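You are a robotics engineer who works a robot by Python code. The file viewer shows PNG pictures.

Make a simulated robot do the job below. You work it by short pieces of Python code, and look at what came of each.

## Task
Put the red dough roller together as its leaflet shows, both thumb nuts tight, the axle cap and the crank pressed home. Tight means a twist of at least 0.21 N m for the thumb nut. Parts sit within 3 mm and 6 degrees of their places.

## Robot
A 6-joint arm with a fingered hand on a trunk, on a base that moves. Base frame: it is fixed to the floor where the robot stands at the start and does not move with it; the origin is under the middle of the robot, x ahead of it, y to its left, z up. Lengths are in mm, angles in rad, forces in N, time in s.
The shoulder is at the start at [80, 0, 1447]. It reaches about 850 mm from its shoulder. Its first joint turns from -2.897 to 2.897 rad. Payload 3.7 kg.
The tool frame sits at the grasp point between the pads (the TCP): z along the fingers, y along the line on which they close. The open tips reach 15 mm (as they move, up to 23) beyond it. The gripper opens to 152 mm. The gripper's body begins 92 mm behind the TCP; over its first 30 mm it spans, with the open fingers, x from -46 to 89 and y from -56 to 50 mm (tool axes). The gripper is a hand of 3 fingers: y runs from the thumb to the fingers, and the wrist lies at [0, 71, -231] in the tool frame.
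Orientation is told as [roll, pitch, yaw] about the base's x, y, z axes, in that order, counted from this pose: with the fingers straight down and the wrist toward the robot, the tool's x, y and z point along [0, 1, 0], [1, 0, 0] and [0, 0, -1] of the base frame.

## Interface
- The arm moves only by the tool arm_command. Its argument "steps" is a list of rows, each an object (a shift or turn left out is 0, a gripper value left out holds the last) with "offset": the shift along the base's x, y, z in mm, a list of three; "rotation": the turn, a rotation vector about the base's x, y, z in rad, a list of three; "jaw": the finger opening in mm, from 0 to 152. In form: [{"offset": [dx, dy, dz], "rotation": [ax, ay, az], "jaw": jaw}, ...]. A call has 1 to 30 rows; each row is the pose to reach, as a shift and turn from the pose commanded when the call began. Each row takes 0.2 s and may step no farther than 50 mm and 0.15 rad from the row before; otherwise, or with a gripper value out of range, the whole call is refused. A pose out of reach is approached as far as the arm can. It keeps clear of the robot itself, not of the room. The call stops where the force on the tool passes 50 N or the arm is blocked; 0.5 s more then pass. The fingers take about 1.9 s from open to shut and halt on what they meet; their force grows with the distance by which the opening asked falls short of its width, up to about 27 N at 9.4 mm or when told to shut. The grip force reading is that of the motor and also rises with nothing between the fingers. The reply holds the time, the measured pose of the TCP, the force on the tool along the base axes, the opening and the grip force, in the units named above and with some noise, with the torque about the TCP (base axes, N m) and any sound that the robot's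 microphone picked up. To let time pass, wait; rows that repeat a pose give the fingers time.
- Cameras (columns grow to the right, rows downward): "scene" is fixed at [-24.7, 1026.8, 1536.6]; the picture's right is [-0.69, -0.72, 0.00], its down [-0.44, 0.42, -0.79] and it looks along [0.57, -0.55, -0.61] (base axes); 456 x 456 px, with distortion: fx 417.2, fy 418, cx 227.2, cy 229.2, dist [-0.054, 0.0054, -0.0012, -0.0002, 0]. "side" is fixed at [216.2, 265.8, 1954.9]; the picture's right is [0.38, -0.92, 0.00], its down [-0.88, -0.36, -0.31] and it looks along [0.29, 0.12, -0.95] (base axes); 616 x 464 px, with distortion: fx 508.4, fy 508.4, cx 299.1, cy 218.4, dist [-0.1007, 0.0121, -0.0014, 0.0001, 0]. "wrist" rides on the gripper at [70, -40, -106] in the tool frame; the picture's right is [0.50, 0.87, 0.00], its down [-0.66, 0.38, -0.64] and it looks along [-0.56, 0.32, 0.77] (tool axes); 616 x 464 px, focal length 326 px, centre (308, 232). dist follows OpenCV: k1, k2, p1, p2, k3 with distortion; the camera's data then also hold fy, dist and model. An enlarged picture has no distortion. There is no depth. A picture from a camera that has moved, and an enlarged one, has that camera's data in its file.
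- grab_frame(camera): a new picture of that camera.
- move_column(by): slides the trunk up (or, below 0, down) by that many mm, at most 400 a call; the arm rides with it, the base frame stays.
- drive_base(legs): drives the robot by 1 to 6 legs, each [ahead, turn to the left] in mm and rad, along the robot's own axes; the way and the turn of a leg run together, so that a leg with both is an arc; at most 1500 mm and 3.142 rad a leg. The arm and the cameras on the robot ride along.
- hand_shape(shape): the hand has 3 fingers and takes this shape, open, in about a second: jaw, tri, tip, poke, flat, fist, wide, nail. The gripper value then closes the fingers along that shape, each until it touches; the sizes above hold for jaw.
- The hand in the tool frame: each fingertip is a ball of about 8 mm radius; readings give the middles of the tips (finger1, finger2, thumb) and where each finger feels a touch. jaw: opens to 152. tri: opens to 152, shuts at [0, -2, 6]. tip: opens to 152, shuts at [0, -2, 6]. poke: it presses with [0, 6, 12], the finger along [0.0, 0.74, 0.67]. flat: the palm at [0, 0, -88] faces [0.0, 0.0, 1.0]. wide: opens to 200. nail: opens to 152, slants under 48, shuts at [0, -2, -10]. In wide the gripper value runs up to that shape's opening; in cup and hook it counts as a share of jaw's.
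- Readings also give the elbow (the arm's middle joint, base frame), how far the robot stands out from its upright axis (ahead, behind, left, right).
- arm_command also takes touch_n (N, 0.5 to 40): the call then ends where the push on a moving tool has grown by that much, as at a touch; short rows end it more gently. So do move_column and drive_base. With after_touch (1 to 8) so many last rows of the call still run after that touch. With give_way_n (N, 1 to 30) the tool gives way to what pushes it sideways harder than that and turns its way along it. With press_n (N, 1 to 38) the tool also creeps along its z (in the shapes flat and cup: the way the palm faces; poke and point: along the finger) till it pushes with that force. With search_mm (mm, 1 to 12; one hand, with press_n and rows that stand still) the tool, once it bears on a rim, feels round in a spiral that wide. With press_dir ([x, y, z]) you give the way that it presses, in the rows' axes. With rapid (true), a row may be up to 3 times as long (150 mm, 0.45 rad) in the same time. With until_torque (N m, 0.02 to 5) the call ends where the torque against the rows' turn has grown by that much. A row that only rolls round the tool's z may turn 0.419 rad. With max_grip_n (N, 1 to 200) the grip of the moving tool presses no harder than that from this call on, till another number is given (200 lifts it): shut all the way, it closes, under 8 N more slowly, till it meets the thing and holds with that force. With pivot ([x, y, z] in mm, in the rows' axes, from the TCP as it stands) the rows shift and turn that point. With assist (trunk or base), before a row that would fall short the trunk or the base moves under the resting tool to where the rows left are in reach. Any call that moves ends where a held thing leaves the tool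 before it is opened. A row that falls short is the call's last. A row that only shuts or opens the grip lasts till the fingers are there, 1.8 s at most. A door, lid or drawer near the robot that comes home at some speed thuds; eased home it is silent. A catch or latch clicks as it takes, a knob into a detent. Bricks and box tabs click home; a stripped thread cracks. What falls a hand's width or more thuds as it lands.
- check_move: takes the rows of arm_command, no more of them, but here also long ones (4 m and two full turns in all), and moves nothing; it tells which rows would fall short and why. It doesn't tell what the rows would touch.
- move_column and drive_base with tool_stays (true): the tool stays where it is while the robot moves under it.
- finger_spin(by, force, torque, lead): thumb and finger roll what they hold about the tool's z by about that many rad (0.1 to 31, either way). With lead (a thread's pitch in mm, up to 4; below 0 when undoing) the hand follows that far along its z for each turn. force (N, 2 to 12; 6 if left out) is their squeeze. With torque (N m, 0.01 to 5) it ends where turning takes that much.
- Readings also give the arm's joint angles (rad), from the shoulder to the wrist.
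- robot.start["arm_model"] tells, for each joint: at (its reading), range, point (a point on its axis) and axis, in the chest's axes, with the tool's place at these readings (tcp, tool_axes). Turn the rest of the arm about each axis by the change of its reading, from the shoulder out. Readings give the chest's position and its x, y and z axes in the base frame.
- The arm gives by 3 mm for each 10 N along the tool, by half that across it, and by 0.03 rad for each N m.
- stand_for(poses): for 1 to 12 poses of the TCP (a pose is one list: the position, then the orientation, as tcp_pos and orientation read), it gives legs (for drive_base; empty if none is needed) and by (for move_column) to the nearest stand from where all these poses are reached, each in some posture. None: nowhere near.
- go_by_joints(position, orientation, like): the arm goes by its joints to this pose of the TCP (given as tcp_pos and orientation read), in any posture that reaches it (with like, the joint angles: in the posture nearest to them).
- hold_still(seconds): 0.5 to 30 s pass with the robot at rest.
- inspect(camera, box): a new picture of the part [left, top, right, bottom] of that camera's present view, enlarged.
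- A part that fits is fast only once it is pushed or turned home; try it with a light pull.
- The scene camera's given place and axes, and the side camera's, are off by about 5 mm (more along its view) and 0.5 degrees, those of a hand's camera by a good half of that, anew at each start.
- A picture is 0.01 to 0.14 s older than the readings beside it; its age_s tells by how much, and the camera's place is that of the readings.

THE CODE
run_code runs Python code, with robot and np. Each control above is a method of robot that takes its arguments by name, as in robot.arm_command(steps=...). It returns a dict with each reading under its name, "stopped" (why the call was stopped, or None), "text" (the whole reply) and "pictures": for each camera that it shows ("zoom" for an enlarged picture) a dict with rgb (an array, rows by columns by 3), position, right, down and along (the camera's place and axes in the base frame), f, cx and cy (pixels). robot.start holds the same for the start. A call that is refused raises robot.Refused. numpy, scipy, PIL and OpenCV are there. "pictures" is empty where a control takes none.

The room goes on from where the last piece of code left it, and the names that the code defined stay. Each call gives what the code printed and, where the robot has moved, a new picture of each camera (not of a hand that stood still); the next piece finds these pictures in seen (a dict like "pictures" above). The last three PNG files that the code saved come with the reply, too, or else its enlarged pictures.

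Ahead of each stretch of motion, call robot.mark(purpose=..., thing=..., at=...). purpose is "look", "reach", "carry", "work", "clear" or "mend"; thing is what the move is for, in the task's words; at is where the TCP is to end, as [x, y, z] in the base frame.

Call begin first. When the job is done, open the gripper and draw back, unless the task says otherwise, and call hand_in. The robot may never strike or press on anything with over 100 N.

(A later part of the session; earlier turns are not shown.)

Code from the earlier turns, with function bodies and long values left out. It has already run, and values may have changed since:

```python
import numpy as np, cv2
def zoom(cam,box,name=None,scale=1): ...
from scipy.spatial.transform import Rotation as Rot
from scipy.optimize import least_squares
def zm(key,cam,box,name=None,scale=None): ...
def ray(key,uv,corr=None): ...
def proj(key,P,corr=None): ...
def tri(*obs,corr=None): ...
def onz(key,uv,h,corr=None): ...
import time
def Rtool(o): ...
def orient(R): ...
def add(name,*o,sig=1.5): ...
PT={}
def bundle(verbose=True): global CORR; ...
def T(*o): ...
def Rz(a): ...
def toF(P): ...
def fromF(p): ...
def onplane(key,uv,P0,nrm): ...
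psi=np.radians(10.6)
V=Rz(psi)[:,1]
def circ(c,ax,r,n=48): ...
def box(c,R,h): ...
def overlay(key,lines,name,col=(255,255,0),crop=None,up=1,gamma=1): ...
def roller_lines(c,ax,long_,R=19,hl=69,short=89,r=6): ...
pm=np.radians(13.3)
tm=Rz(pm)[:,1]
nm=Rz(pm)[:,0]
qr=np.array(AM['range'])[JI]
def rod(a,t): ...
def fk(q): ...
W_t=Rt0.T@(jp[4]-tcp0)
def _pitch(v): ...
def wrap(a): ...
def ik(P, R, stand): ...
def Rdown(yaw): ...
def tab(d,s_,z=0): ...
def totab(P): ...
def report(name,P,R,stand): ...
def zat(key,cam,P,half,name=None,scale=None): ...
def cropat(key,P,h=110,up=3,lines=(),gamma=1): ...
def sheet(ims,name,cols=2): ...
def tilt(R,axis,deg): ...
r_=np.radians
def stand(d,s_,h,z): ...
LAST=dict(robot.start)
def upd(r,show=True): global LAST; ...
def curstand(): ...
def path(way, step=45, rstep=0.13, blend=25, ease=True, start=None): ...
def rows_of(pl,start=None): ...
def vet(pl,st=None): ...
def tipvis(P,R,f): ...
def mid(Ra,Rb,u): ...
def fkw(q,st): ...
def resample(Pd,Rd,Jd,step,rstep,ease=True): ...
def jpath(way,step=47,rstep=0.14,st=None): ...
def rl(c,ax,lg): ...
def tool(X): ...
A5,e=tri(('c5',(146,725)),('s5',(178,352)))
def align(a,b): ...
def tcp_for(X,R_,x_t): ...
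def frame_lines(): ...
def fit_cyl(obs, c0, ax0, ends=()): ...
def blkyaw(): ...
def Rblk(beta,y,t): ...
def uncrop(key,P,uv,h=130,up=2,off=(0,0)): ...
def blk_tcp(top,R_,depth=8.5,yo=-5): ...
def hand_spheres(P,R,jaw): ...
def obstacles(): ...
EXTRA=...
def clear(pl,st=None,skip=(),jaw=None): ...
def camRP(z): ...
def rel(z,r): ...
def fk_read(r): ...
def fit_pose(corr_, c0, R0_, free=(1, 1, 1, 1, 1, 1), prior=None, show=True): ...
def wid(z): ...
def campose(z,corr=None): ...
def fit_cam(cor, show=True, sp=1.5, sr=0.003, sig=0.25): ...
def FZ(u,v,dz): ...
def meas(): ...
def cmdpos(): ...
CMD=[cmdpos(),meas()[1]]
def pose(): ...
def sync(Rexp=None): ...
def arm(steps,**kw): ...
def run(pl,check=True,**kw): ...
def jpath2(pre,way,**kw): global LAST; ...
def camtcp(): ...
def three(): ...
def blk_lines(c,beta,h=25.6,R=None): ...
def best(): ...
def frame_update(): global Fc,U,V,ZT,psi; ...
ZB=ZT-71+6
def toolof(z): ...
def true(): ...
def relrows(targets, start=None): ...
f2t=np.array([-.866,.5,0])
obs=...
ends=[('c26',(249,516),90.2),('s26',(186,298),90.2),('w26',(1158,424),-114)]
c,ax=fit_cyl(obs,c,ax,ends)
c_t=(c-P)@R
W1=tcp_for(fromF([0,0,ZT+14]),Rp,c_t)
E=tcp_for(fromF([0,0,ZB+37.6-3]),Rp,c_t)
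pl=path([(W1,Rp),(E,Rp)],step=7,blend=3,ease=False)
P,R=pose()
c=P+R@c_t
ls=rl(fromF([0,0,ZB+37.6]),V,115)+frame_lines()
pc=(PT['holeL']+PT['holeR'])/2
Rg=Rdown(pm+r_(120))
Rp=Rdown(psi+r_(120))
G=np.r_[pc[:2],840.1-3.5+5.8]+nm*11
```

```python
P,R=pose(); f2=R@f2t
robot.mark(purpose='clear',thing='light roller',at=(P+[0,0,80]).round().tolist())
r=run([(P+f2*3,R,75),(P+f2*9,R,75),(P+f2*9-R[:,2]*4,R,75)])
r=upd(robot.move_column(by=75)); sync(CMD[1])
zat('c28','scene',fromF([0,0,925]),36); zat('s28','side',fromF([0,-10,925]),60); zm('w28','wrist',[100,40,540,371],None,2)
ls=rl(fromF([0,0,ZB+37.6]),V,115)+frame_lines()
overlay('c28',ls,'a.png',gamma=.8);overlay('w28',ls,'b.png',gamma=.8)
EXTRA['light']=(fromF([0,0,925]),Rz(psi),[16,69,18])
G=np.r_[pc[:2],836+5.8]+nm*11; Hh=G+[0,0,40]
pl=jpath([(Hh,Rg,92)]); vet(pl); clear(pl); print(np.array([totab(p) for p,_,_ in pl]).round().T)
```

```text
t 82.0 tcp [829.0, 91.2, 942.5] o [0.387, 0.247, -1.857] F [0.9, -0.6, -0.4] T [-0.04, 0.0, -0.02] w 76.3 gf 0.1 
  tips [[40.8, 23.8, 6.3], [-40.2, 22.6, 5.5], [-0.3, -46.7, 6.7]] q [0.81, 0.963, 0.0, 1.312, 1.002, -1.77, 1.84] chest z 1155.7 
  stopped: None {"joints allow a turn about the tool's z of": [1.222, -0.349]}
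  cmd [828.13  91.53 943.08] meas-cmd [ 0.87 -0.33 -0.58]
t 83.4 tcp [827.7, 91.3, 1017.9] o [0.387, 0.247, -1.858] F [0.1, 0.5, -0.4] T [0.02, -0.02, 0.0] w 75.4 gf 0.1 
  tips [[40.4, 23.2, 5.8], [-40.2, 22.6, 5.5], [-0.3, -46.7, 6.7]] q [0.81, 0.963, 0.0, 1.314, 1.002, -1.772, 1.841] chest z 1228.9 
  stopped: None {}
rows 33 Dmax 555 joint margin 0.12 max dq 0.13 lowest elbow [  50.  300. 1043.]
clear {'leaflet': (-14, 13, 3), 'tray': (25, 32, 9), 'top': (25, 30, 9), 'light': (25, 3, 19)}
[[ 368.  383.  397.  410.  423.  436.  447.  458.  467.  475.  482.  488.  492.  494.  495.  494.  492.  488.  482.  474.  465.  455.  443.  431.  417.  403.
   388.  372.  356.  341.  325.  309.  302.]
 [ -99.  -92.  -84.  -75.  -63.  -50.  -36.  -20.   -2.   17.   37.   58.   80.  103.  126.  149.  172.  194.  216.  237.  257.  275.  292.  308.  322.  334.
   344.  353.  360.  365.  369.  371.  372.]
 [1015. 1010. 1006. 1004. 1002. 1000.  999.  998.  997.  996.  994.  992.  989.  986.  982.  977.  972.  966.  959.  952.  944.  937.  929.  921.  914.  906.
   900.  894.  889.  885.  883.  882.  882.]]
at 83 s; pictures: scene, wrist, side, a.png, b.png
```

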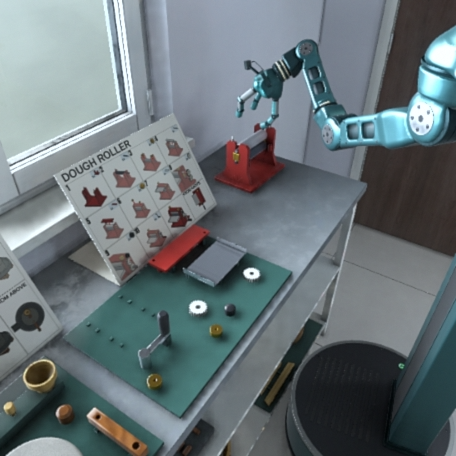

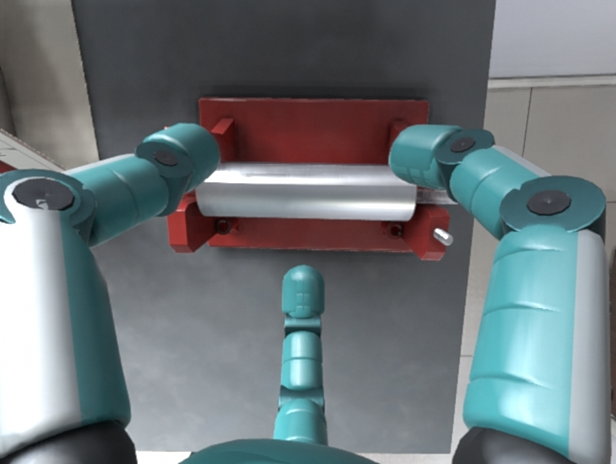

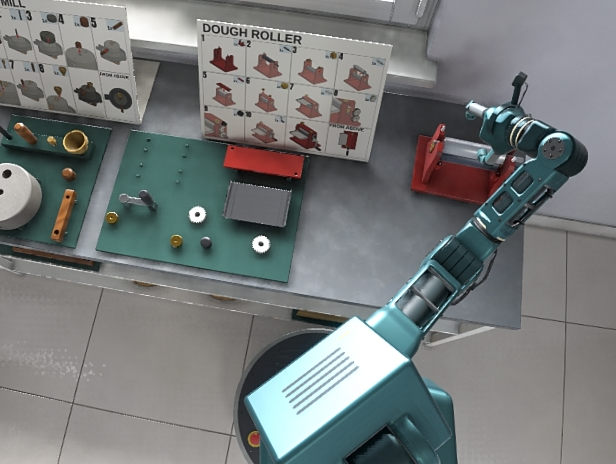

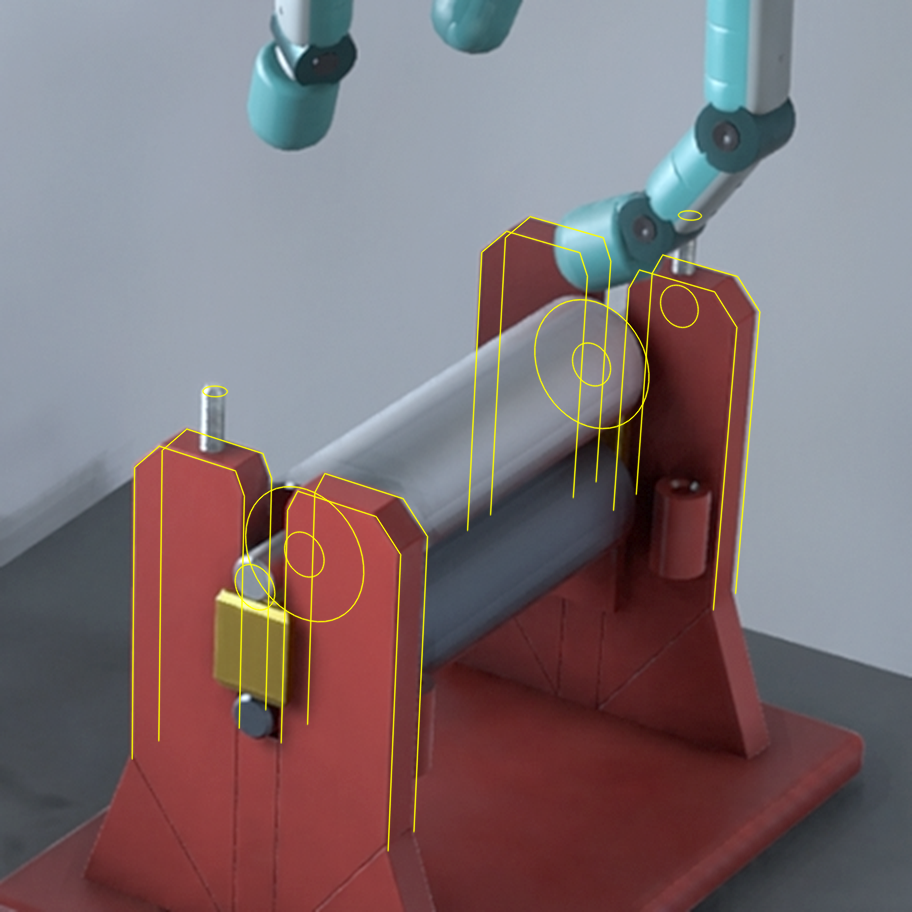

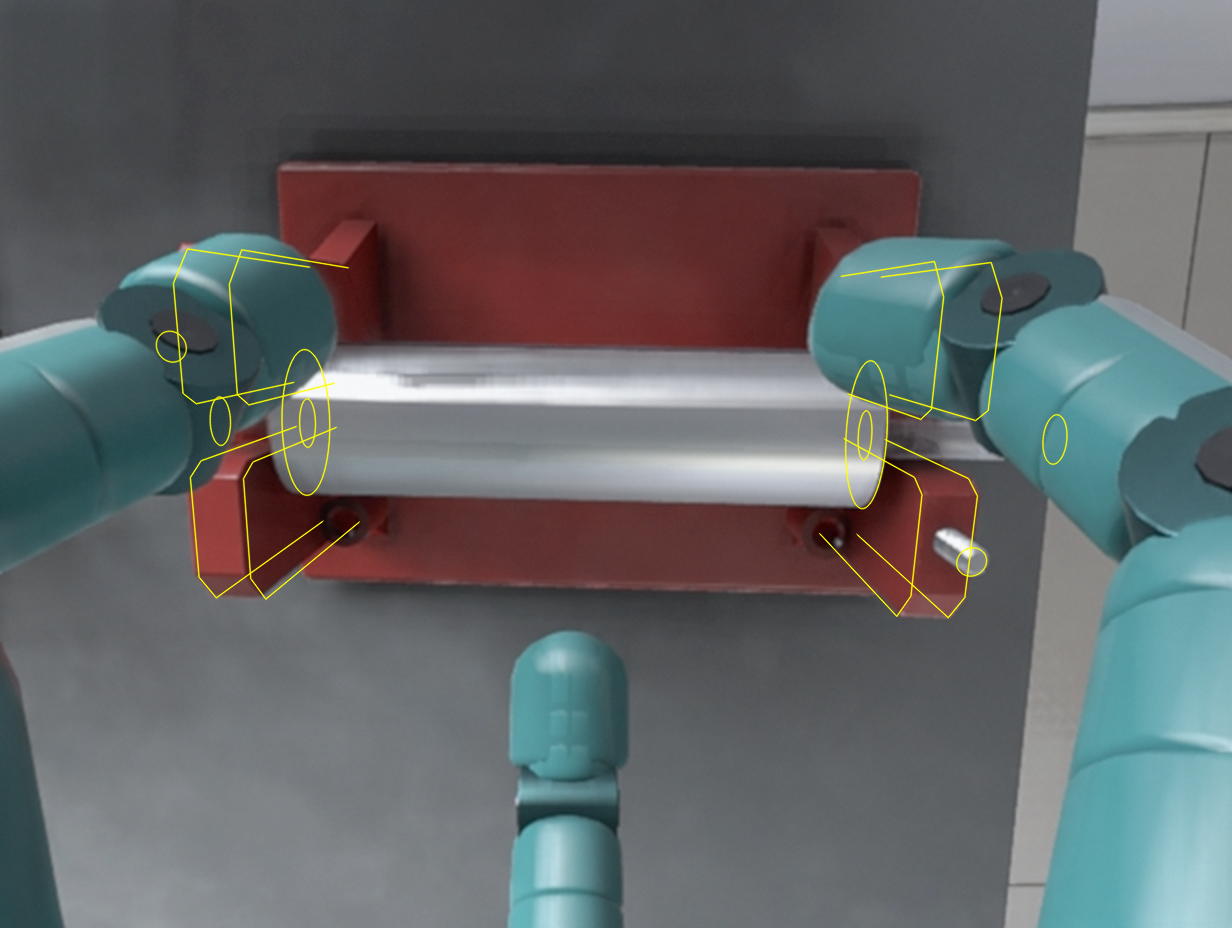

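```python
pre=Hh+[0,0,22]-tm*15-nm*10; Rpre=Rz(r_(-14))@tilt(Rg,-tm,4)
for mp,tl in [(tab(290,130,985),40),(tab(275,140,975),42),(tab(300,130,975),38)]:
    Rm_=tilt(Rdown(pm+r_(0)),-tm,tl)
    pl=jpath([(mp,Rm_,84),(pre,Rpre,92)],rstep=.148); vet(pl); clear(pl)
print(np.array([totab(p) for p,_,_ in pl]).round().T)
```

```text
rows 30 Dmax 541 joint margin -0.67 max dq 0.16 lowest elbow [ 49. 138. 988.]
clear {'plateL': (13, 7, 29), 'studL': (28, 3, 29)}
rows 30 Dmax 541 joint margin -0.66 max dq 0.16 lowest elbow [ 31. 145. 971.]
clear {'plateL': (12, 6, 29), 'studL': (25, 3, 29)}
rows 29 Dmax 541 joint margin -0.64 max dq 0.16 lowest elbow [ 52. 132. 992.]
clear {'plateL': (7, 7, 29), 'studL': (24, 3, 29), 'light': (27, 5, 29)}
[[ 358.  353.  348.  343.  339.  334.  329.  324.  319.  315.  310.  306.  303.  301.  300.  300.  301.  301.  300.  300.  299.  298.  296.  295.  294.  293.
   292.  292.  292.]
 [ -98.  -92.  -85.  -77.  -68.  -58.  -46.  -32.  -16.    2.   22.   44.   68.   93.  119.  146.  172.  198.  222.  244.  265.  284.  300.  314.  326.  337.
   346.  354.  357.]
 [1015. 1010. 1005. 1002.  999.  996.  994.  991.  989.  986.  983.  981.  978.  976.  975.  975.  972.  968.  963.  956.  949.  942.  934.  927.  920.  914.
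   909.  905.  904.]]
at 83 s; pictures: none, as the robot has not moved
```

```python
st=curstand(); q0=ik(*pose(),st)[0][0][0]; q1=ik(pre,Rpre,st)[0][0][0]; print(q0,q1)
def qpath(q0,q1,bump,j0,j1,lead=1.0,step=47,rstep=.148,ease=True,st=None):
    st=st or curstand(); u=np.linspace(0,1,300); Q=q0+(q1-q0)*u[:,None]; Q[:,0]=q0[0]+(q1[0]-q0[0])*u**lead
    Q+=np.outer(np.sin(np.pi*u),bump); F=[fkw(q,st) for q in Q]
    return resample(np.array([f[0] for f in F]),np.array([f[1] for f in F]),j0+(j1-j0)*u,step,rstep,ease)
for lead,bump in [(2,[0,-.03,.15,0,-.15,0]),(2.2,[0,-.05,.22,0,-.17,0]),(1.8,[0,-.1,.35,0,-.15,0]),(1.5,[0,-.2,.55,0,-.15,0])]:
    pl=qpath(q0,q1,np.array(bump),76,92,lead); vet(pl); clear(pl); print(np.array([totab(p) for p,_,_ in pl[::2]]).round().T)
```

```text
[ 0.81  0.97  1.31  1.   -1.77  1.84] [-0.38  0.88  1.18 -0.84 -2.06 -1.69]
rows 30 Dmax 541 joint margin -0.09 max dq 0.14 lowest elbow [  74.  240. 1038.]
clear {'plateL': (-13, 14, 28), 'plateR': (22, 3, 19), 'studL': (-11, 14, 26), 'studR': (7, 4, 19), 'leaflet': (-14, 21, 15), 'light': (1, 14, 26)}
[[ 361.  362.  368.  377.  390.  404.  417.  426.  430.  427.  416.  397.  371.  339.  302.]
 [-111. -139. -153. -153. -138. -109.  -69.  -21.   33.   90.  148.  204.  257.  304.  347.]
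 [1015. 1009. 1007. 1007. 1006. 1003.  996.  985.  972.  958.  943.  930.  918.  909.  904.]]
rows 30 Dmax 541 joint margin -0.11 max dq 0.14 lowest elbow [  86.  119. 1034.]
clear {'plateL': (-13, 15, 28), 'plateR': (25, 3, 19), 'studL': (-10, 15, 27), 'studR': (10, 3, 19), 'leaflet': (-14, 21, 16), 'light': (-1, 15, 28)}
[[ 360.  360.  362.  368.  378.  391.  404.  415.  421.  420.  411.  394.  370.  339.  302.]
 [-110. -140. -158. -161. -150. -125.  -87.  -39.   15.   73.  133.  192.  248.  299.  346.]
 [1015. 1011. 1011. 1014. 1014. 1011. 1004.  993.  979.  964.  948.  933.  920.  910.  905.]]
rows 31 Dmax 541 joint margin -0.09 max dq 0.13 lowest elbow [  74.  102. 1022.]
clear {'plateL': (10, 14, 29), 'studL': (-2, 14, 27), 'studR': (18, 4, 19), 'leaflet': (-13, 24, 18), 'light': (28, 14, 28)}
[[ 360.  362.  367.  376.  387.  399.  412.  422.  427.  426.  418.  403.  380.  352.  319.  292.]
 [-109. -132. -142. -139. -123.  -94.  -55.   -9.   43.   97.  151.  203.  251.  295.  332.  357.]
 [1016. 1015. 1018. 1024. 1029. 1030. 1026. 1017. 1003.  986.  967.  949.  932.  918.  908.  904.]]
rows 31 Dmax 541 joint margin -0.09 max dq 0.13 lowest elbow [ 53. 109. 996.]
clear {'studL': (14, 12, 28), 'leaflet': (-7, 23, 19)}
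[[ 360.  363.  369.  376.  384.  393.  401.  408.  412.  412.  405.  391.  371.  345.  316.  292.]
 [-108. -121. -121. -109.  -86.  -52.  -11.   36.   86.  137.  187.  233.  274.  309.  339.  357.]
 [1016. 1015. 1020. 1027. 1034. 1038. 1037. 1029. 1015.  996.  975.  954.  934.  918.  908.  904.]]
at 83 s; pictures: none, as the robot has not moved
```

```python
def trial(dz,ride,fn):
    global LAST
    keep=LAST; kc=list(CMD); LAST=dict(keep); LAST['chest position']=list(np.array(keep['chest position'])+[0,0,dz])
    if ride: CMD[0]=CMD[0]+[0,0,dz]
    try: return fn()
    finally: LAST=keep; CMD[0],CMD[1]=kc
def f():
    st=curstand(); report('pick',G,Rg,st); report('pre',pre,Rpre,st); report('place',fromF([11,0,ZT+9]),Rp,st)
    q0=ik(*pose(),st)[0][0][0]; q1=ik(pre,Rpre,st)[0][0][0]
    for lead,bump in [(1,[0,-.25,.6,0,-.17,0]),(1.3,[0,-.3,.6,0,-.17,0]),(1.3,[0,-.38,.75,0,-.18,0])]:
        pl=qpath(q0,q1,np.array(bump),76,92,lead); vet(pl); clear(pl); print(np.array([totab(p) for p,_,_ in pl[::2]]).round().T)
pre=Hh+[0,0,15]-tm*10-nm*8; Rpre=Rz(r_(-10))@tilt(Rg,-tm,3)
trial(90,True,f)
```

```text
pick D=596 ('q', array([-0.38,  0.88,  0.62, -0.7 , -1.53, -1.5 ]), 'm 0.48', 'el', array([  47.,  298., 1128.])) flip m -0.57
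pre D=568 ('q', array([-0.39,  0.81,  0.96, -0.74, -1.82, -1.52]), 'm 0.19', 'el', array([  34.,  291., 1108.])) flip m -0.86
place D=576 ('q', array([ 0.51,  0.96,  0.89, -0.47, -1.33, -2.4 ]), 'm 0.61', 'el', array([  88.,   49., 1153.])) flip m -0.37
rows 31 Dmax 568 joint margin 0.04 max dq 0.12 lowest elbow [  34.  162. 1064.]
clear {'leaflet': (7, 23, 19)}
[[ 364.  379.  391.  401.  408.  413.  416.  416.  414.  407.  396.  380.  360.  337.  312.  294.]
 [ -97.  -77.  -52.  -21.   15.   56.  101.  146.  191.  234.  272.  304.  329.  347.  358.  362.]
 [1104. 1094. 1089. 1086. 1085. 1081. 1073. 1060. 1041. 1017.  991.  965.  940.  919.  904.  897.]]
rows 31 Dmax 568 joint margin 0.04 max dq 0.12 lowest elbow [  21.  133. 1053.]
clear {'leaflet': (-2, 23, 19)}
[[ 361.  365.  371.  377.  383.  390.  395.  399.  400.  398.  390.  376.  358.  337.  313.  294.]
 [-105. -104.  -91.  -68.  -36.    3.   46.   92.  139.  185.  228.  267.  301.  328.  350.  362.]
 [1102. 1084. 1073. 1065. 1059. 1051. 1040. 1026. 1007.  987.  965.  944.  925.  910.  900.  897.]]
rows 31 Dmax 568 joint margin 0.03 max dq 0.13 lowest elbow [  -1.  125. 1037.]
clear {'leaflet': (7, 24, 19)}
[[ 360.  361.  363.  365.  367.  369.  373.  377.  380.  381.  377.  367.  353.  334.  312.  294.]
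 [-104. -103.  -88.  -64.  -31.    7.   49.   94.  140.  185.  228.  266.  300.  328.  350.  362.]
 [1102. 1085. 1074. 1068. 1064. 1058. 1048. 1034. 1015.  992.  969.  946.  926.  910.  900.  897.]]
at 83 s; pictures: none, as the robot has not moved
```

```python
from scipy.optimize import minimize
def clr_vec(p,R,jaw,el,O,extra=None):
    C,rad=hand_spheres(p,R,jaw); w=p+R@W_t
    C=np.r_[C,[el+(w-el)*k for k in (0,.25,.5,.75)]]; rad=np.r_[rad,[60,55,50,45]]
    if extra is not None: C=np.r_[C,p+extra[0]@R.T]; rad=np.r_[rad,extra[1]]
    out=[]
    for n,(c,Rb,h) in O.items():
        q=np.abs((C-c)@Rb)-h; out.append((np.linalg.norm(np.maximum(q,0),axis=1)+np.minimum(q.max(1),0)-rad).min())
    return np.array(out)
def optpath(Pg,Rg_,j1=None,want=30,extra=None,start=None,j0=None,step=47,rstep=.148,ease=True,keep=None,st=None):
    st=st or curstand(); P0,R0_=start or pose(); q0=ik(P0,R0_,st)[0][0][0]; q1=ik(Pg,Rg_,st)[0][0][0]; O=obstacles()
    j0=LAST['gripper_width'] if j0 is None else j0; jj=j0 if j1 is None else j1; C=np.array([st[0],st[1],st[3]]); Rb=Rz(st[2])
    def Q(x,u): return q0+(q1-q0)*u[:,None]+np.outer(np.sin(np.pi*u),x[:6])+np.outer(np.sin(2*np.pi*u),x[6:12])+np.outer(np.sin(3*np.pi*u),x[12:])
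    u=np.linspace(0,1,25)
    def ev(q,uu):
        p,R,Pj,_=fk(q); p=C+Rb@p; R=Rb@R; return p,R,clr_vec(p,R,j0+(jj-j0)*uu,C+Rb@Pj[2],O,extra)
    c0=ev(q0,0)[2]; c1=ev(q1,1)[2]
    need=np.minimum(want,np.minimum(c0[None]+200*u[:,None],c1[None]+200*(1-u[:,None])))
    def res(x):
        qs=Q(x,u); E_=[ev(q,uu) for q,uu in zip(qs,u)]; P=np.array([e[0] for e in E_]); Rs=np.array([e[1] for e in E_]); cl=np.array([e[2] for e in E_])
        lo=qr[:,0].copy(); lo[2]=.45
        r=[np.diff(P,axis=0).ravel()/45,np.diff(Rs,axis=0).ravel()/1.41/.15,np.maximum(need-cl,0).ravel()/2,np.maximum(lo+.07-qs,0)[1:-1].ravel()*60,np.maximum(qs-qr[:,1]+.07,0)[1:-1].ravel()*60,x*.3]
        if keep is not None: r.append(np.array([(R@keep)[:2] for R in Rs]).ravel()*8)
        return np.concatenate(r)
    x=least_squares(res,np.zeros(18),max_nfev=25,diff_step=1e-3,x_scale=.1,ftol=1e-3).x
    uu=np.linspace(0,1,300); F=[fkw(q,st) for q in Q(x,uu)]
    return resample(np.array([f_[0] for f_ in F]),np.array([f_[1] for f_ in F]),None if j1 is None else j0+(j1-j0)*uu,step,rstep,ease)
def f():
    t=time.time(); pl=optpath(pre,Rpre,92); vet(pl); clear(pl); print(np.array([totab(p) for p,_,_ in pl[::2]]).round().T,time.time()-t)
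pre=Hh+[0,0,15]-tm*10-nm*12; Rpre=Rz(r_(-14))@tilt(Rg,-tm,4)
trial(80,True,f)
```

```text
rows 31 Dmax 564 joint margin 0.07 max dq 0.14 lowest elbow [  33.  293. 1098.]
clear {'leaflet': (28, 26, 19)}
[[ 368.  396.  421.  445.  466.  484.  495.  498.  492.  478.  455.  426.  394.  359.  321.  290.]
 [ -89.  -37.   10.   47.   73.   95.  118.  147.  183.  225.  271.  312.  342.  359.  365.  362.]
 [1099. 1105. 1115. 1125. 1135. 1145. 1154. 1159. 1158. 1148. 1123. 1081. 1029.  976.  927.  897.]] 4.444416284561157
at 83 s; pictures: none, as the robot has not moved
```

```python
import inspect as _i
EXTRA['wall']=(tab(640,300,1200),Rz(pm),[100,1500,600]); EXTRA['overleaf']=(tab(560,700,1350),Rz(pm),[70,580,290])
def optpath(Pg,Rg_,j1=None,want=30,extra=None,start=None,j0=None,step=47,rstep=.148,ease=True,keep=None,st=None,x0=None,wp=2):
    st=st or curstand(); P0,R0_=start or pose(); q0=ik(P0,R0_,st)[0][0][0]; q1=ik(Pg,Rg_,st)[0][0][0]; O=obstacles()
    j0=LAST['gripper_width'] if j0 is None else j0; jj=j0 if j1 is None else j1; C=np.array([st[0],st[1],st[3]]); Rb=Rz(st[2])
    def Q(x,u): return q0+(q1-q0)*u[:,None]+np.outer(np.sin(np.pi*u),x[:6])+np.outer(np.sin(2*np.pi*u),x[6:12])+np.outer(np.sin(3*np.pi*u),x[12:])
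    u=np.linspace(0,1,31)
    def ev(q,uu):
        p,R,Pj,_=fk(q); p=C+Rb@p; R=Rb@R; return p,R,clr_vec(p,R,j0+(jj-j0)*uu,C+Rb@Pj[2],O,extra)
    c0=ev(q0,0)[2]; c1=ev(q1,1)[2]
    need=np.minimum(want,np.minimum(c0[None]+200*u[:,None],c1[None]+200*(1-u[:,None])))
    def res(x):
        qs=Q(x,u); E_=[ev(q,uu) for q,uu in zip(qs,u)]; P=np.array([e[0] for e in E_]); Rs=np.array([e[1] for e in E_]); cl=np.array([e[2] for e in E_])
        lo=qr[:,0].copy(); lo[2]=.45
        r=[np.diff(P,axis=0).ravel()/45*wp,np.diff(Rs,axis=0).ravel()/1.41/.15,np.maximum(need-cl,0).ravel()/2,np.maximum(lo+.07-qs,0)[1:-1].ravel()*60,np.maximum(qs-qr[:,1]+.07,0)[1:-1].ravel()*60,x*.3]
        if keep is not None: r.append(np.array([(R@keep)[:2] for R in Rs]).ravel()*8)
        return np.concatenate(r)
    x=least_squares(res,np.zeros(18) if x0 is None else np.r_[x0,np.zeros(12)],max_nfev=40,x_scale=.1,ftol=3e-4).x
    uu=np.linspace(0,1,300); F=[fkw(q,st) for q in Q(x,uu)]
    return resample(np.array([f_[0] for f_ in F]),np.array([f_[1] for f_ in F]),None if j1 is None else j0+(j1-j0)*uu,step,rstep,ease)
def show(pl): vet(pl); clear(pl); print(np.array([totab(p) for p,_,_ in pl[::2 if len(pl)>16 else 1]]).round().T)
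def f():
    pl=optpath(pre,Rpre,92,x0=[0,-.38,.75,0,-.18,0]); show(pl)
trial(80,True,f)
```

```text
rows 30 Dmax 564 joint margin 0.07 max dq 0.15 lowest elbow [ -40.  131. 1004.]
clear {'leaflet': (29, 26, 19)}
[[ 361.  362.  359.  356.  354.  352.  349.  344.  337.  330.  324.  320.  315.  308.  294.]
 [ -94.  -62.  -26.    9.   44.   77.  108.  139.  170.  200.  230.  261.  294.  327.  356.]
 [1092. 1071. 1053. 1034. 1014.  995.  978.  963.  951.  940.  929.  918.  905.  897.  895.]]
at 83 s; pictures: none, as the robot has not moved
```

```python
robot.mark(purpose='reach',thing='top plate',at=G.round().tolist())
r=upd(robot.move_column(by=80)); sync(CMD[1])
pl=optpath(pre,Rpre,92,x0=[0,-.38,.75,0,-.18,0]); show(pl)
if len(pl)>30: pl=optpath(pre,Rpre,92,x0=[0,-.38,.75,0,-.18,0],ease=False)
r=run(pl); three()
def plate_lines(c,R):
    # c: middle of the top face
    c=np.array(c); return box(c-R[:,2]*4,R,[27.7,93,4])+[circ(c+R@[20,81,0],R[:,2],3.6),circ(c+R@[-20,-81,0],R[:,2],3.6)]+box(c+R@[0,81,-16.5],R,[5.5,5.5,8.5])+box(c+R@[0,-81,-16.5],R,[5.5,5.5,8.5])
pc=(PT['holeL']+PT['holeR'])/2; e=PT['holeL']-PT['holeR']; pa=np.arctan2(-e[0],e[1])+np.arctan2(40,162); print(np.degrees(pa))
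zm('w29','wrist',[60,0,580,392],None,2); overlay('w29',plate_lines(pc,Rz(pa)),'a.png',gamma=.8)
```

```text
t 85.0 tcp [828.5, 92.2, 1096.9] o [0.387, 0.247, -1.858] F [0.1, 0.4, -0.6] T [0.02, 0.07, -0.02] w 75.4 gf 0.0 
  tips [[40.4, 23.2, 5.8], [-40.2, 22.6, 5.5], [-0.3, -46.7, 6.7]] q [0.81, 0.963, 0.0, 1.312, 1.002, -1.77, 1.84] chest z 1309.9 
  stopped: None {}
rows 30 Dmax 565 joint margin 0.07 max dq 0.15 lowest elbow [ -40.  130. 1004.]
clear {'leaflet': (29, 26, 19)}
[[ 361.  362.  359.  356.  354.  352.  349.  344.  337.  330.  324.  319.  315.  308.  294.]
 [ -94.  -62.  -26.   10.   44.   77.  108.  139.  170.  200.  230.  261.  294.  327.  356.]
 [1092. 1071. 1053. 1034. 1014.  995.  978.  963.  951.  940.  929.  918.  905.  897.  895.]]
would fall short: row 23, 24, 25, 26, 27, 28, 29, 30 (row 23: joint 5 at its end (1 is at the shoulder); short by 16.0 mm and 5.812 rad; another posture of the arm reaches the last pose; with assist the robot looks for a place from which the rows are in reach)
fingertips at the last pose, as now bent (base frame): [[608.0, 527.0, 888.0], [677.0, 567.0, 893.0], [676.0, 487.0, 893.0]]
Traceback (most recent call last):
  File "code84", line 6, in <module>
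    r=run(pl); three()
  File "code56", line 22, in run
    if 'would fall short' in t: print(t); raise RuntimeError('short')
                                          ^^^^^^^^^^^^^^^^^^^^^^^^^^^
RuntimeError: short
at 85 s; pictures: scene, wrist, side
```

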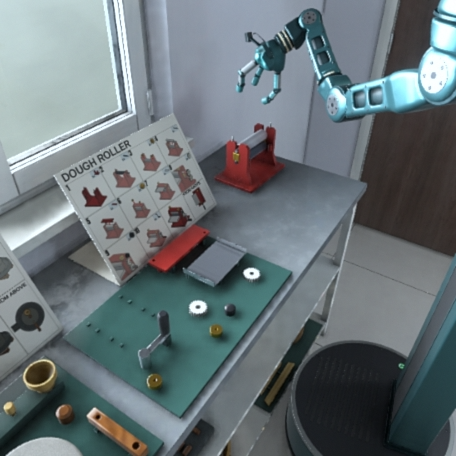

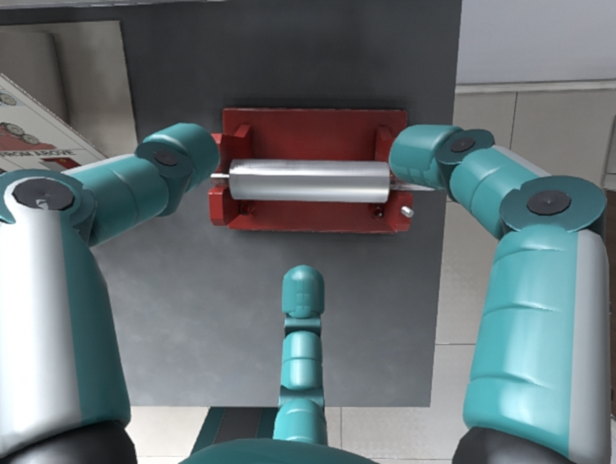

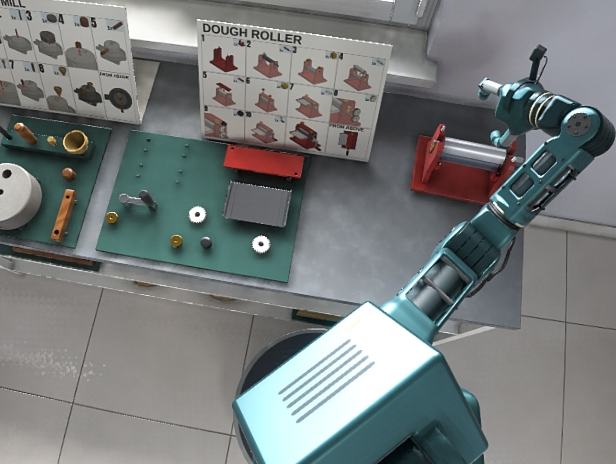

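```python
def rows_of(pl,start=None):
    P0,R0_=start or pose(); rows=[]; prev=np.zeros(3)
    for p,R,j in pl:
        v=Rot.from_matrix(R@R0_.T).as_rotvec(); n=np.linalg.norm(v)
        if n>1e-6:
            w=v*(1-2*np.pi/n)
            if np.linalg.norm(w-prev)<np.linalg.norm(v-prev): v=w
        prev=v
        row={'offset':(p-P0).round(2).tolist(),'rotation':v.round(5).tolist()}
        if j is not None: row['jaw']=round(float(j),1)
        rows.append(row)
    return rows
rows=rows_of(pl); print(np.linalg.norm(np.diff([r_w['rotation'] for r_w in rows],axis=0),axis=1).round(3).tolist())
print(robot.check_move(steps=rows)['text'][:200])
try:
    r=run(pl); three()
    def plate_lines(c,R):
        c=np.array(c); return box(c-R[:,2]*4,R,[27.7,93,4])+[circ(c+R@[20,81,0],R[:,2],3.6),circ(c+R@[-20,-81,0],R[:,2],3.6)]+box(c+R@[0,81,-16.5],R,[5.5,5.5,8.5])+box(c+R@[0,-81,-16.5],R,[5.5,5.5,8.5])
    pc=(PT['holeL']+PT['holeR'])/2; e=PT['holeL']-PT['holeR']; pa=np.arctan2(-e[0],e[1])+np.arctan2(40,162); print(np.degrees(pa))
    zm('w29','wrist',[60,0,580,392],None,2); overlay('w29',plate_lines(pc,Rz(pa)),'a.png',gamma=.8)
except robot.Refused as ex: print('refused',ex)
```

```text
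[0.146, 0.146, 0.146, 0.146, 0.146, 0.146, 0.146, 0.146, 0.146, 0.146, 0.146, 0.146, 0.146, 0.147, 0.147, 0.148, 0.148, 0.15, 0.152, 0.155, 0.159, 0.165, 0.173, 0.182, 0.193, 0.203, 0.214, 0.225, 0.117]
every row is in reach
fingertips at the last pose, as now bent (base frame): [[608.0, 527.0, 888.0], [677.0, 567.0, 893.0], [676.0, 487.0, 893.0]]
t 92.1 tcp [653.6, 528.9, 897.1] o [-0.062, 0.032, 2.08] F [-0.5, 0.1, 0.1] T [0.02, -0.02, -0.01] w 90.7 gf 0.0 
  tips [[46.9, 27.3, 6.3], [-47.1, 27.0, 6.4], [0.4, -54.0, 5.4]] q [-0.394, 0.806, 0.0, 0.997, -0.757, -1.887, -1.475] chest z 1309.9 
  stopped: None {"joints allow a turn about the tool's z of": [0.349, -1.571]}
  cmd [653.35 526.8  897.03] meas-cmd [0.25 2.1  0.07]
  cmd [653.35 526.8  897.03] meas-cmd [0.25 2.1  0.07] cam-cmd [-2.12  1.09 -0.28] fk-cmd [0.12 0.42 0.34]
13.122847764166206
at 92 s; pictures: scene, wrist, side, a.png
```

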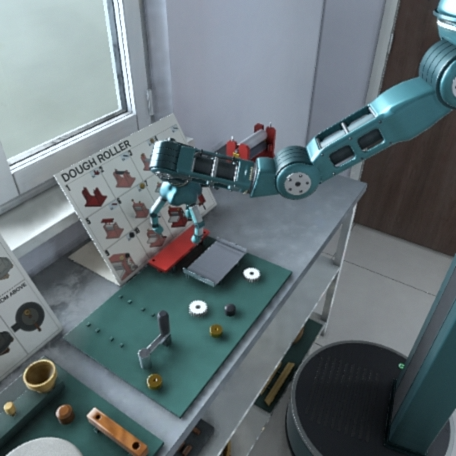

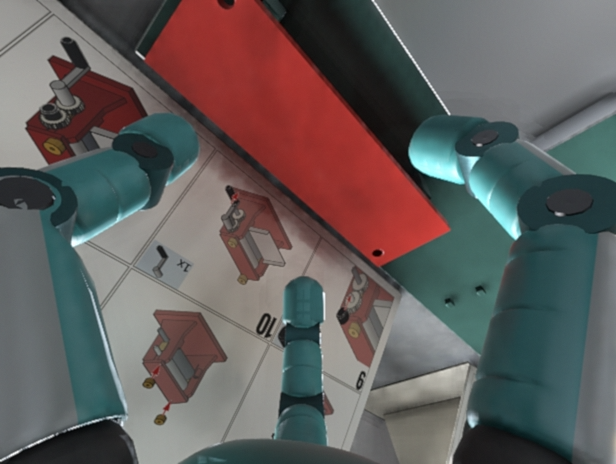

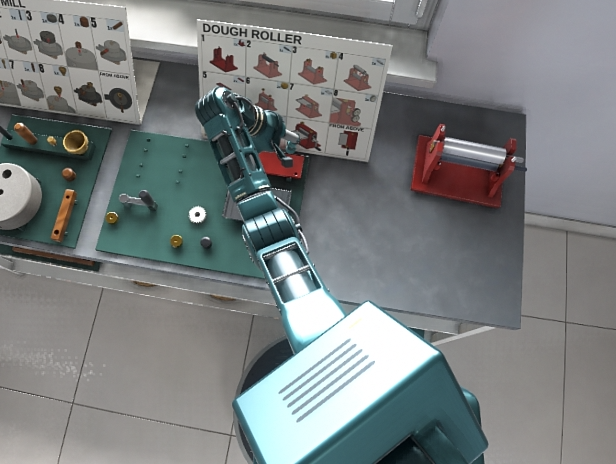

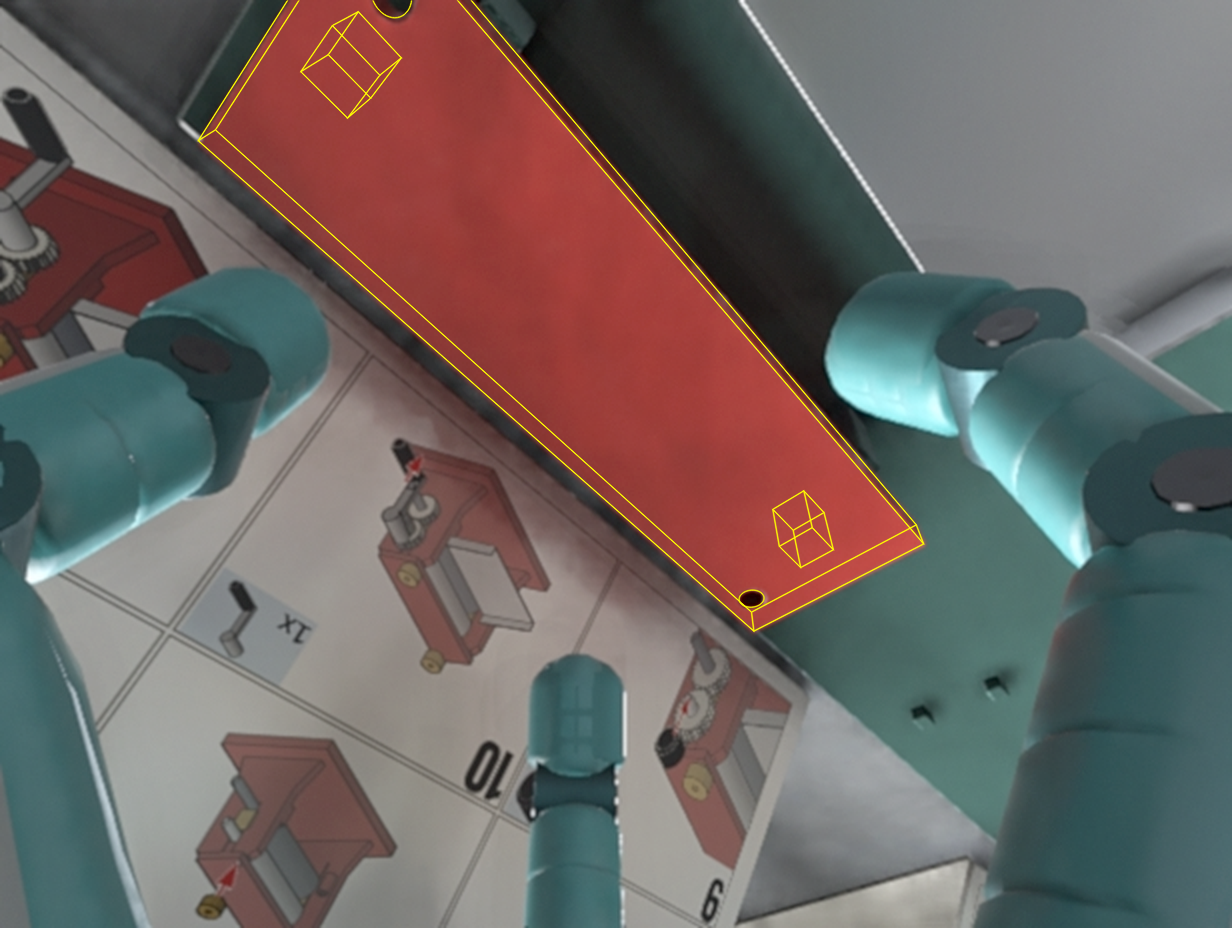

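```python
Rg=Rdown(pa+r_(120)); G=np.r_[pc[:2],841.3]+nm*13
pl=path([(G+[0,0,24],Rg,94),(G,Rg,94)],step=14,rstep=.1,blend=5); show(pl)
r=run(pl); three(); print(best()[0]-G)
zm('w30','wrist',[60,0,580,392],None,2); overlay('w30',plate_lines(pc,Rz(pa)),'a.png',gamma=.8)
P,R=best(); zat('c30','scene',pc,36); overlay('c30',plate_lines(pc,Rz(pa))+[[P+R@np.array(f_)] for f_ in LAST['fingertips']],'b.png',gamma=.8)
```

```text
rows 6 Dmax 595 joint margin 0.16 max dq 0.08 lowest elbow [  34.  293. 1101.]
clear {'table': (15, 5, 9), 'leaflet': (14, 5, 19), 'tray': (4, 5, 7), 'top': (2, 5, 28)}
[[292. 297. 302. 304. 304. 304.]
 [364. 367. 371. 372. 372. 372.]
 [892. 881. 871. 859. 847. 841.]]
t 93.7 tcp [663.6, 539.3, 840.5] o [-0.001, 0.003, 2.323] F [0.1, 0.3, -0.1] T [-0.02, -0.03, -0.03] w 91.7 gf 0.0 
  tips [[46.9, 27.3, 6.3], [-47.1, 27.0, 6.4], [-0.3, -55.2, 6.0]] q [-0.382, 0.867, 0.0, 0.663, -0.7, -1.56, -1.518] chest z 1309.9 
  stopped: None {"joints allow a turn about the tool's z of": [0.175, -1.222]}
  cmd [664.26 539.45 841.5 ] meas-cmd [-0.66 -0.15 -1.  ]
  cmd [664.26 539.45 841.5 ] meas-cmd [-0.66 -0.15 -1.  ] cam-cmd [-2.12 -0.15  0.09] fk-cmd [-1.06 -0.73 -1.7 ]
[-1.52 -0.42 -0.67]
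at 94 s; pictures: scene, wrist, side, a.png, b.png
```

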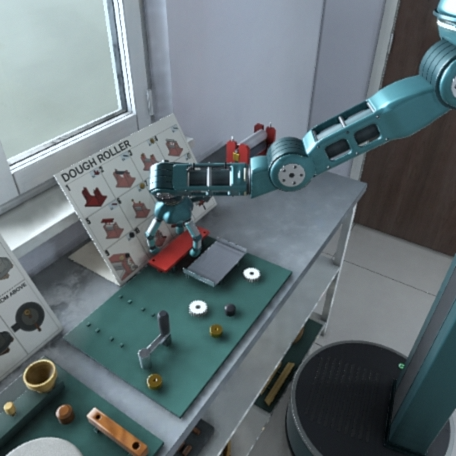

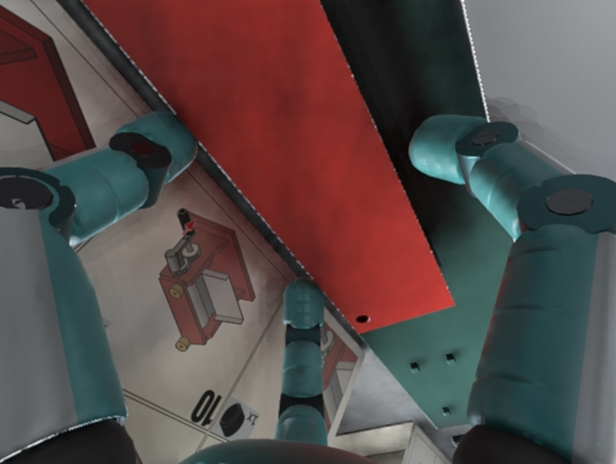

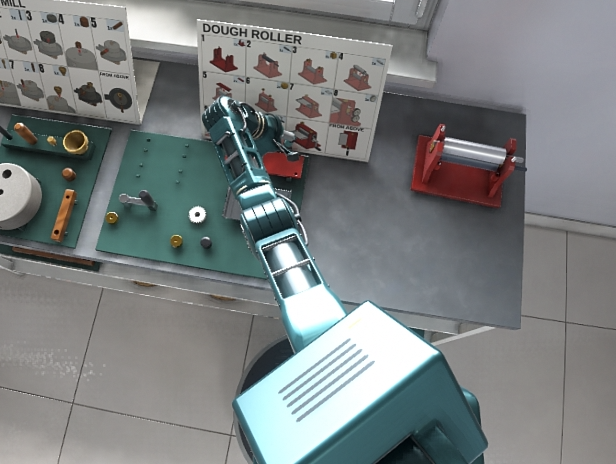

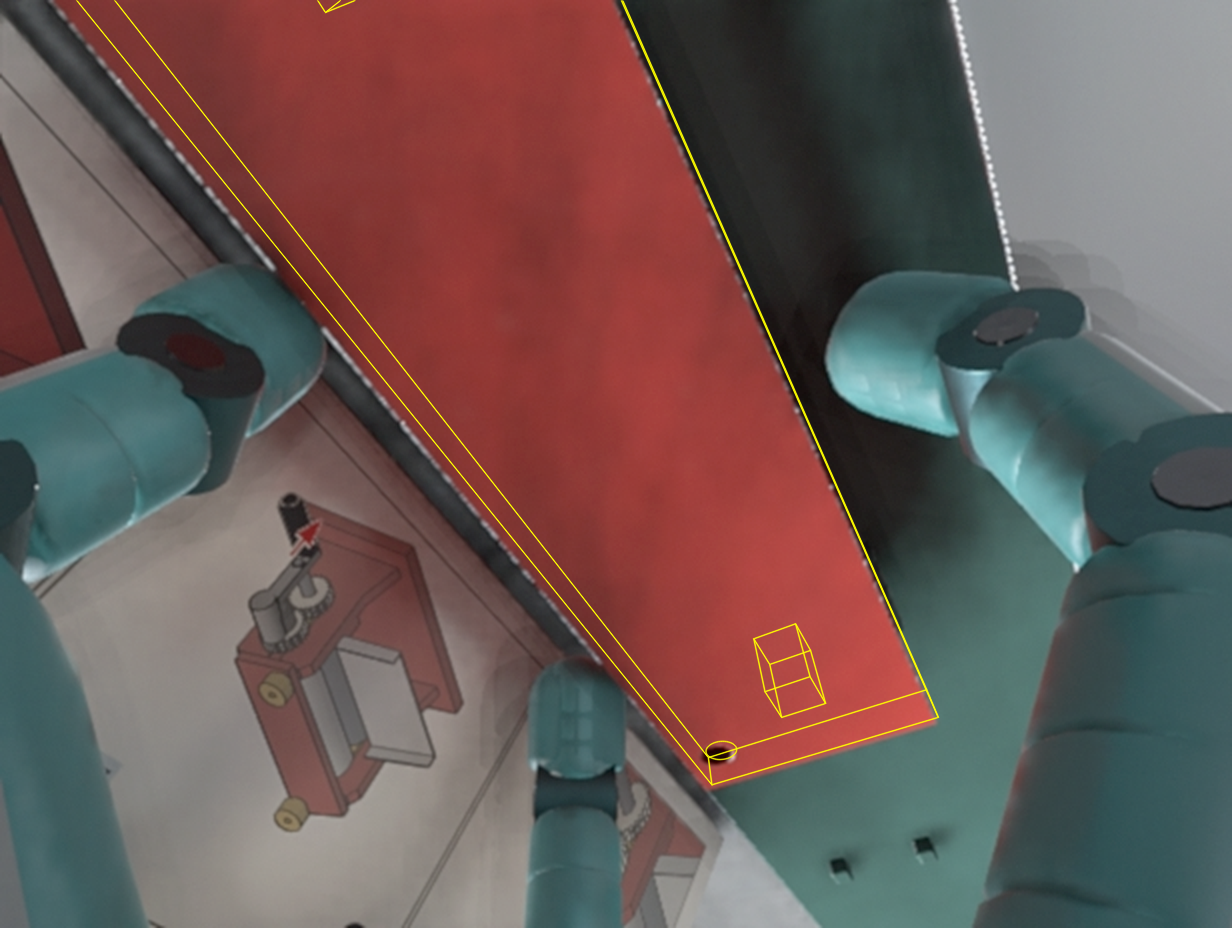

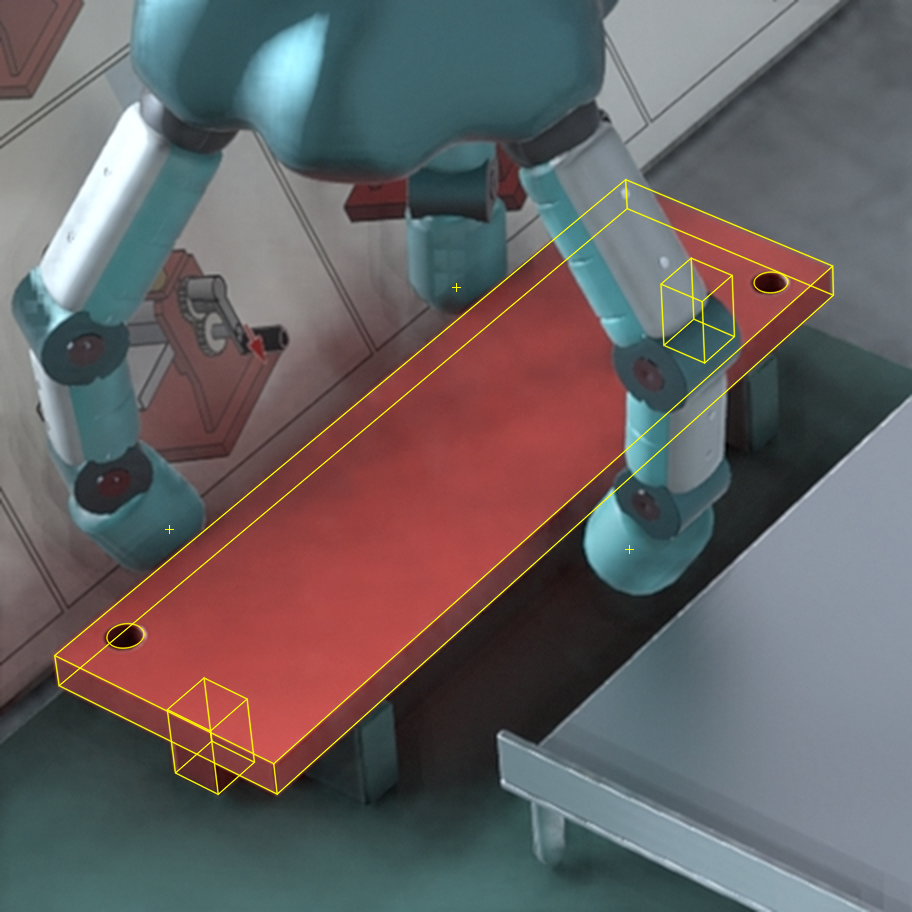

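```python
o=(nm*2.0+[0,0,.5]).tolist()
r=arm([{'offset':o}]+[{'offset':o,'jaw':0}]*5,max_grip_n=7)
P,R=best(); zat('c31','scene',pc,36); overlay('c31',plate_lines(pc,Rz(pa))+[[P+R@np.array(f_)] for f_ in LAST['fingertips']],'b.png',gamma=.8)
```

```text
t 96.0 tcp [665.6, 541.9, 842.0] o [-0.001, 0.003, 2.322] F [1.2, 0.0, -0.4] T [0.02, -0.01, 0.03] w 64.8 gf 7.0 
  tips [[43.2, 25.4, 6.1], [-33.6, 18.7, 5.0], [-0.2, -36.2, 5.8]] q [-0.382, 0.881, 0.0, 0.637, -0.7, -1.552, -1.51] chest z 1309.9 
  stopped: None {'mean force': [0.97, -0.05, 0.16], 'touch': [[38.1, 21.9, 6.5], [-27.9, 22.8, 5.2], [4.7, -33.0, 6.4]], "joints allow a turn about the tool's z of": [0.175, -1.222]}
  cmd [666.07 540.02 841.78] meas-cmd [-0.47  1.88  0.22]
at 96 s; pictures: scene, wrist, side, b.png
```

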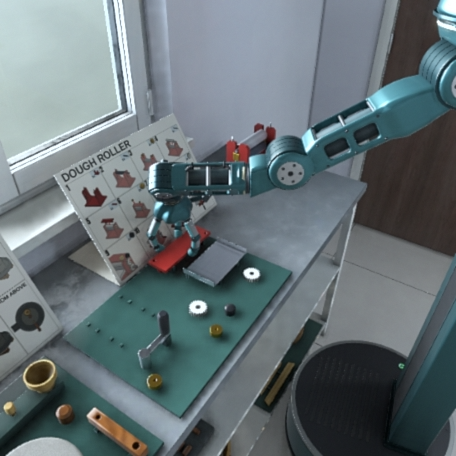

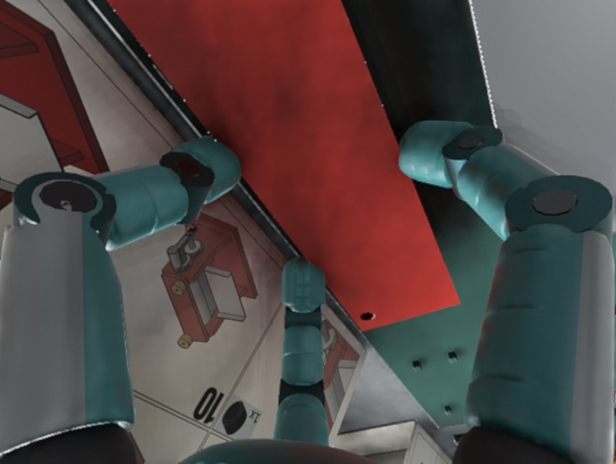

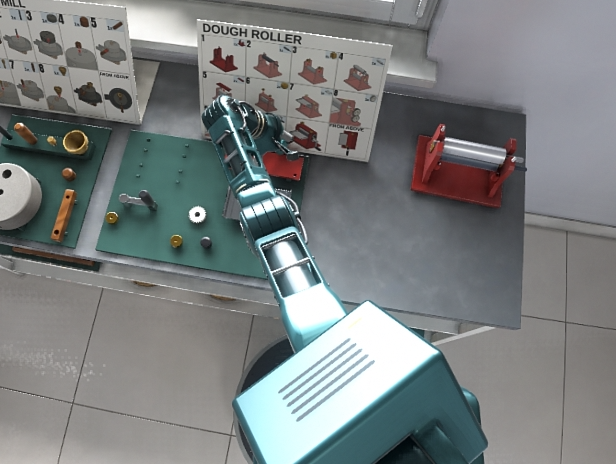

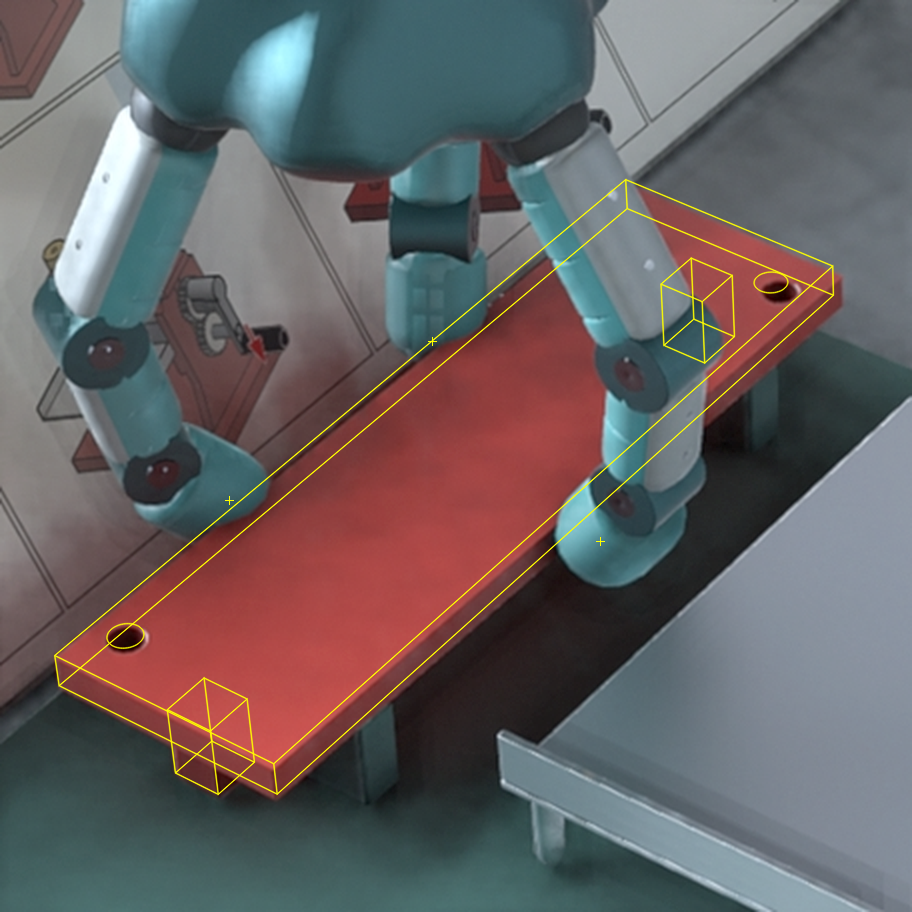

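```python
robot.mark(purpose='carry',thing='top plate',at=fromF([15,0,ZT+10]).round().tolist())
r=arm([{'offset':[0,0,z_]} for z_ in (5,15,28,36)])
P,R=best(); c=pc+[0,0,36]-nm*2
zat('c32','scene',c,36); overlay('c32',plate_lines(c,Rz(pa)),'a.png',gamma=.8)
zat('s32','side',c,55); overlay('s32',plate_lines(c,Rz(pa)),'b.png',gamma=.8)
zm('w32','wrist',[60,0,580,392],None,2); overlay('w32',plate_lines(c,Rz(pa)),'c.png',gamma=.8)
```

```text
t 97.3 tcp [667.8, 540.7, 878.1] o [-0.003, 0.003, 2.322] F [0.2, -0.2, -2.7] T [0.01, -0.04, 0.0] w 64.5 gf 7.2 
  tips [[43.2, 25.4, 6.1], [-31.7, 19.3, 5.2], [-0.2, -36.2, 5.8]] q [-0.379, 0.86, 0.0, 0.826, -0.705, -1.676, -1.618] chest z 1309.9 
  stopped: None {'touch': [[38.1, 21.9, 5.8], [-26.7, 22.3, 4.4], [4.8, -33.0, 5.2]], "joints allow a turn about the tool's z of": [0.349, -1.222]}
  cmd [666.4  540.03 877.85] meas-cmd [1.4  0.67 0.25]
at 97 s; pictures: scene, wrist, side, a.png, b.png, c.png
```

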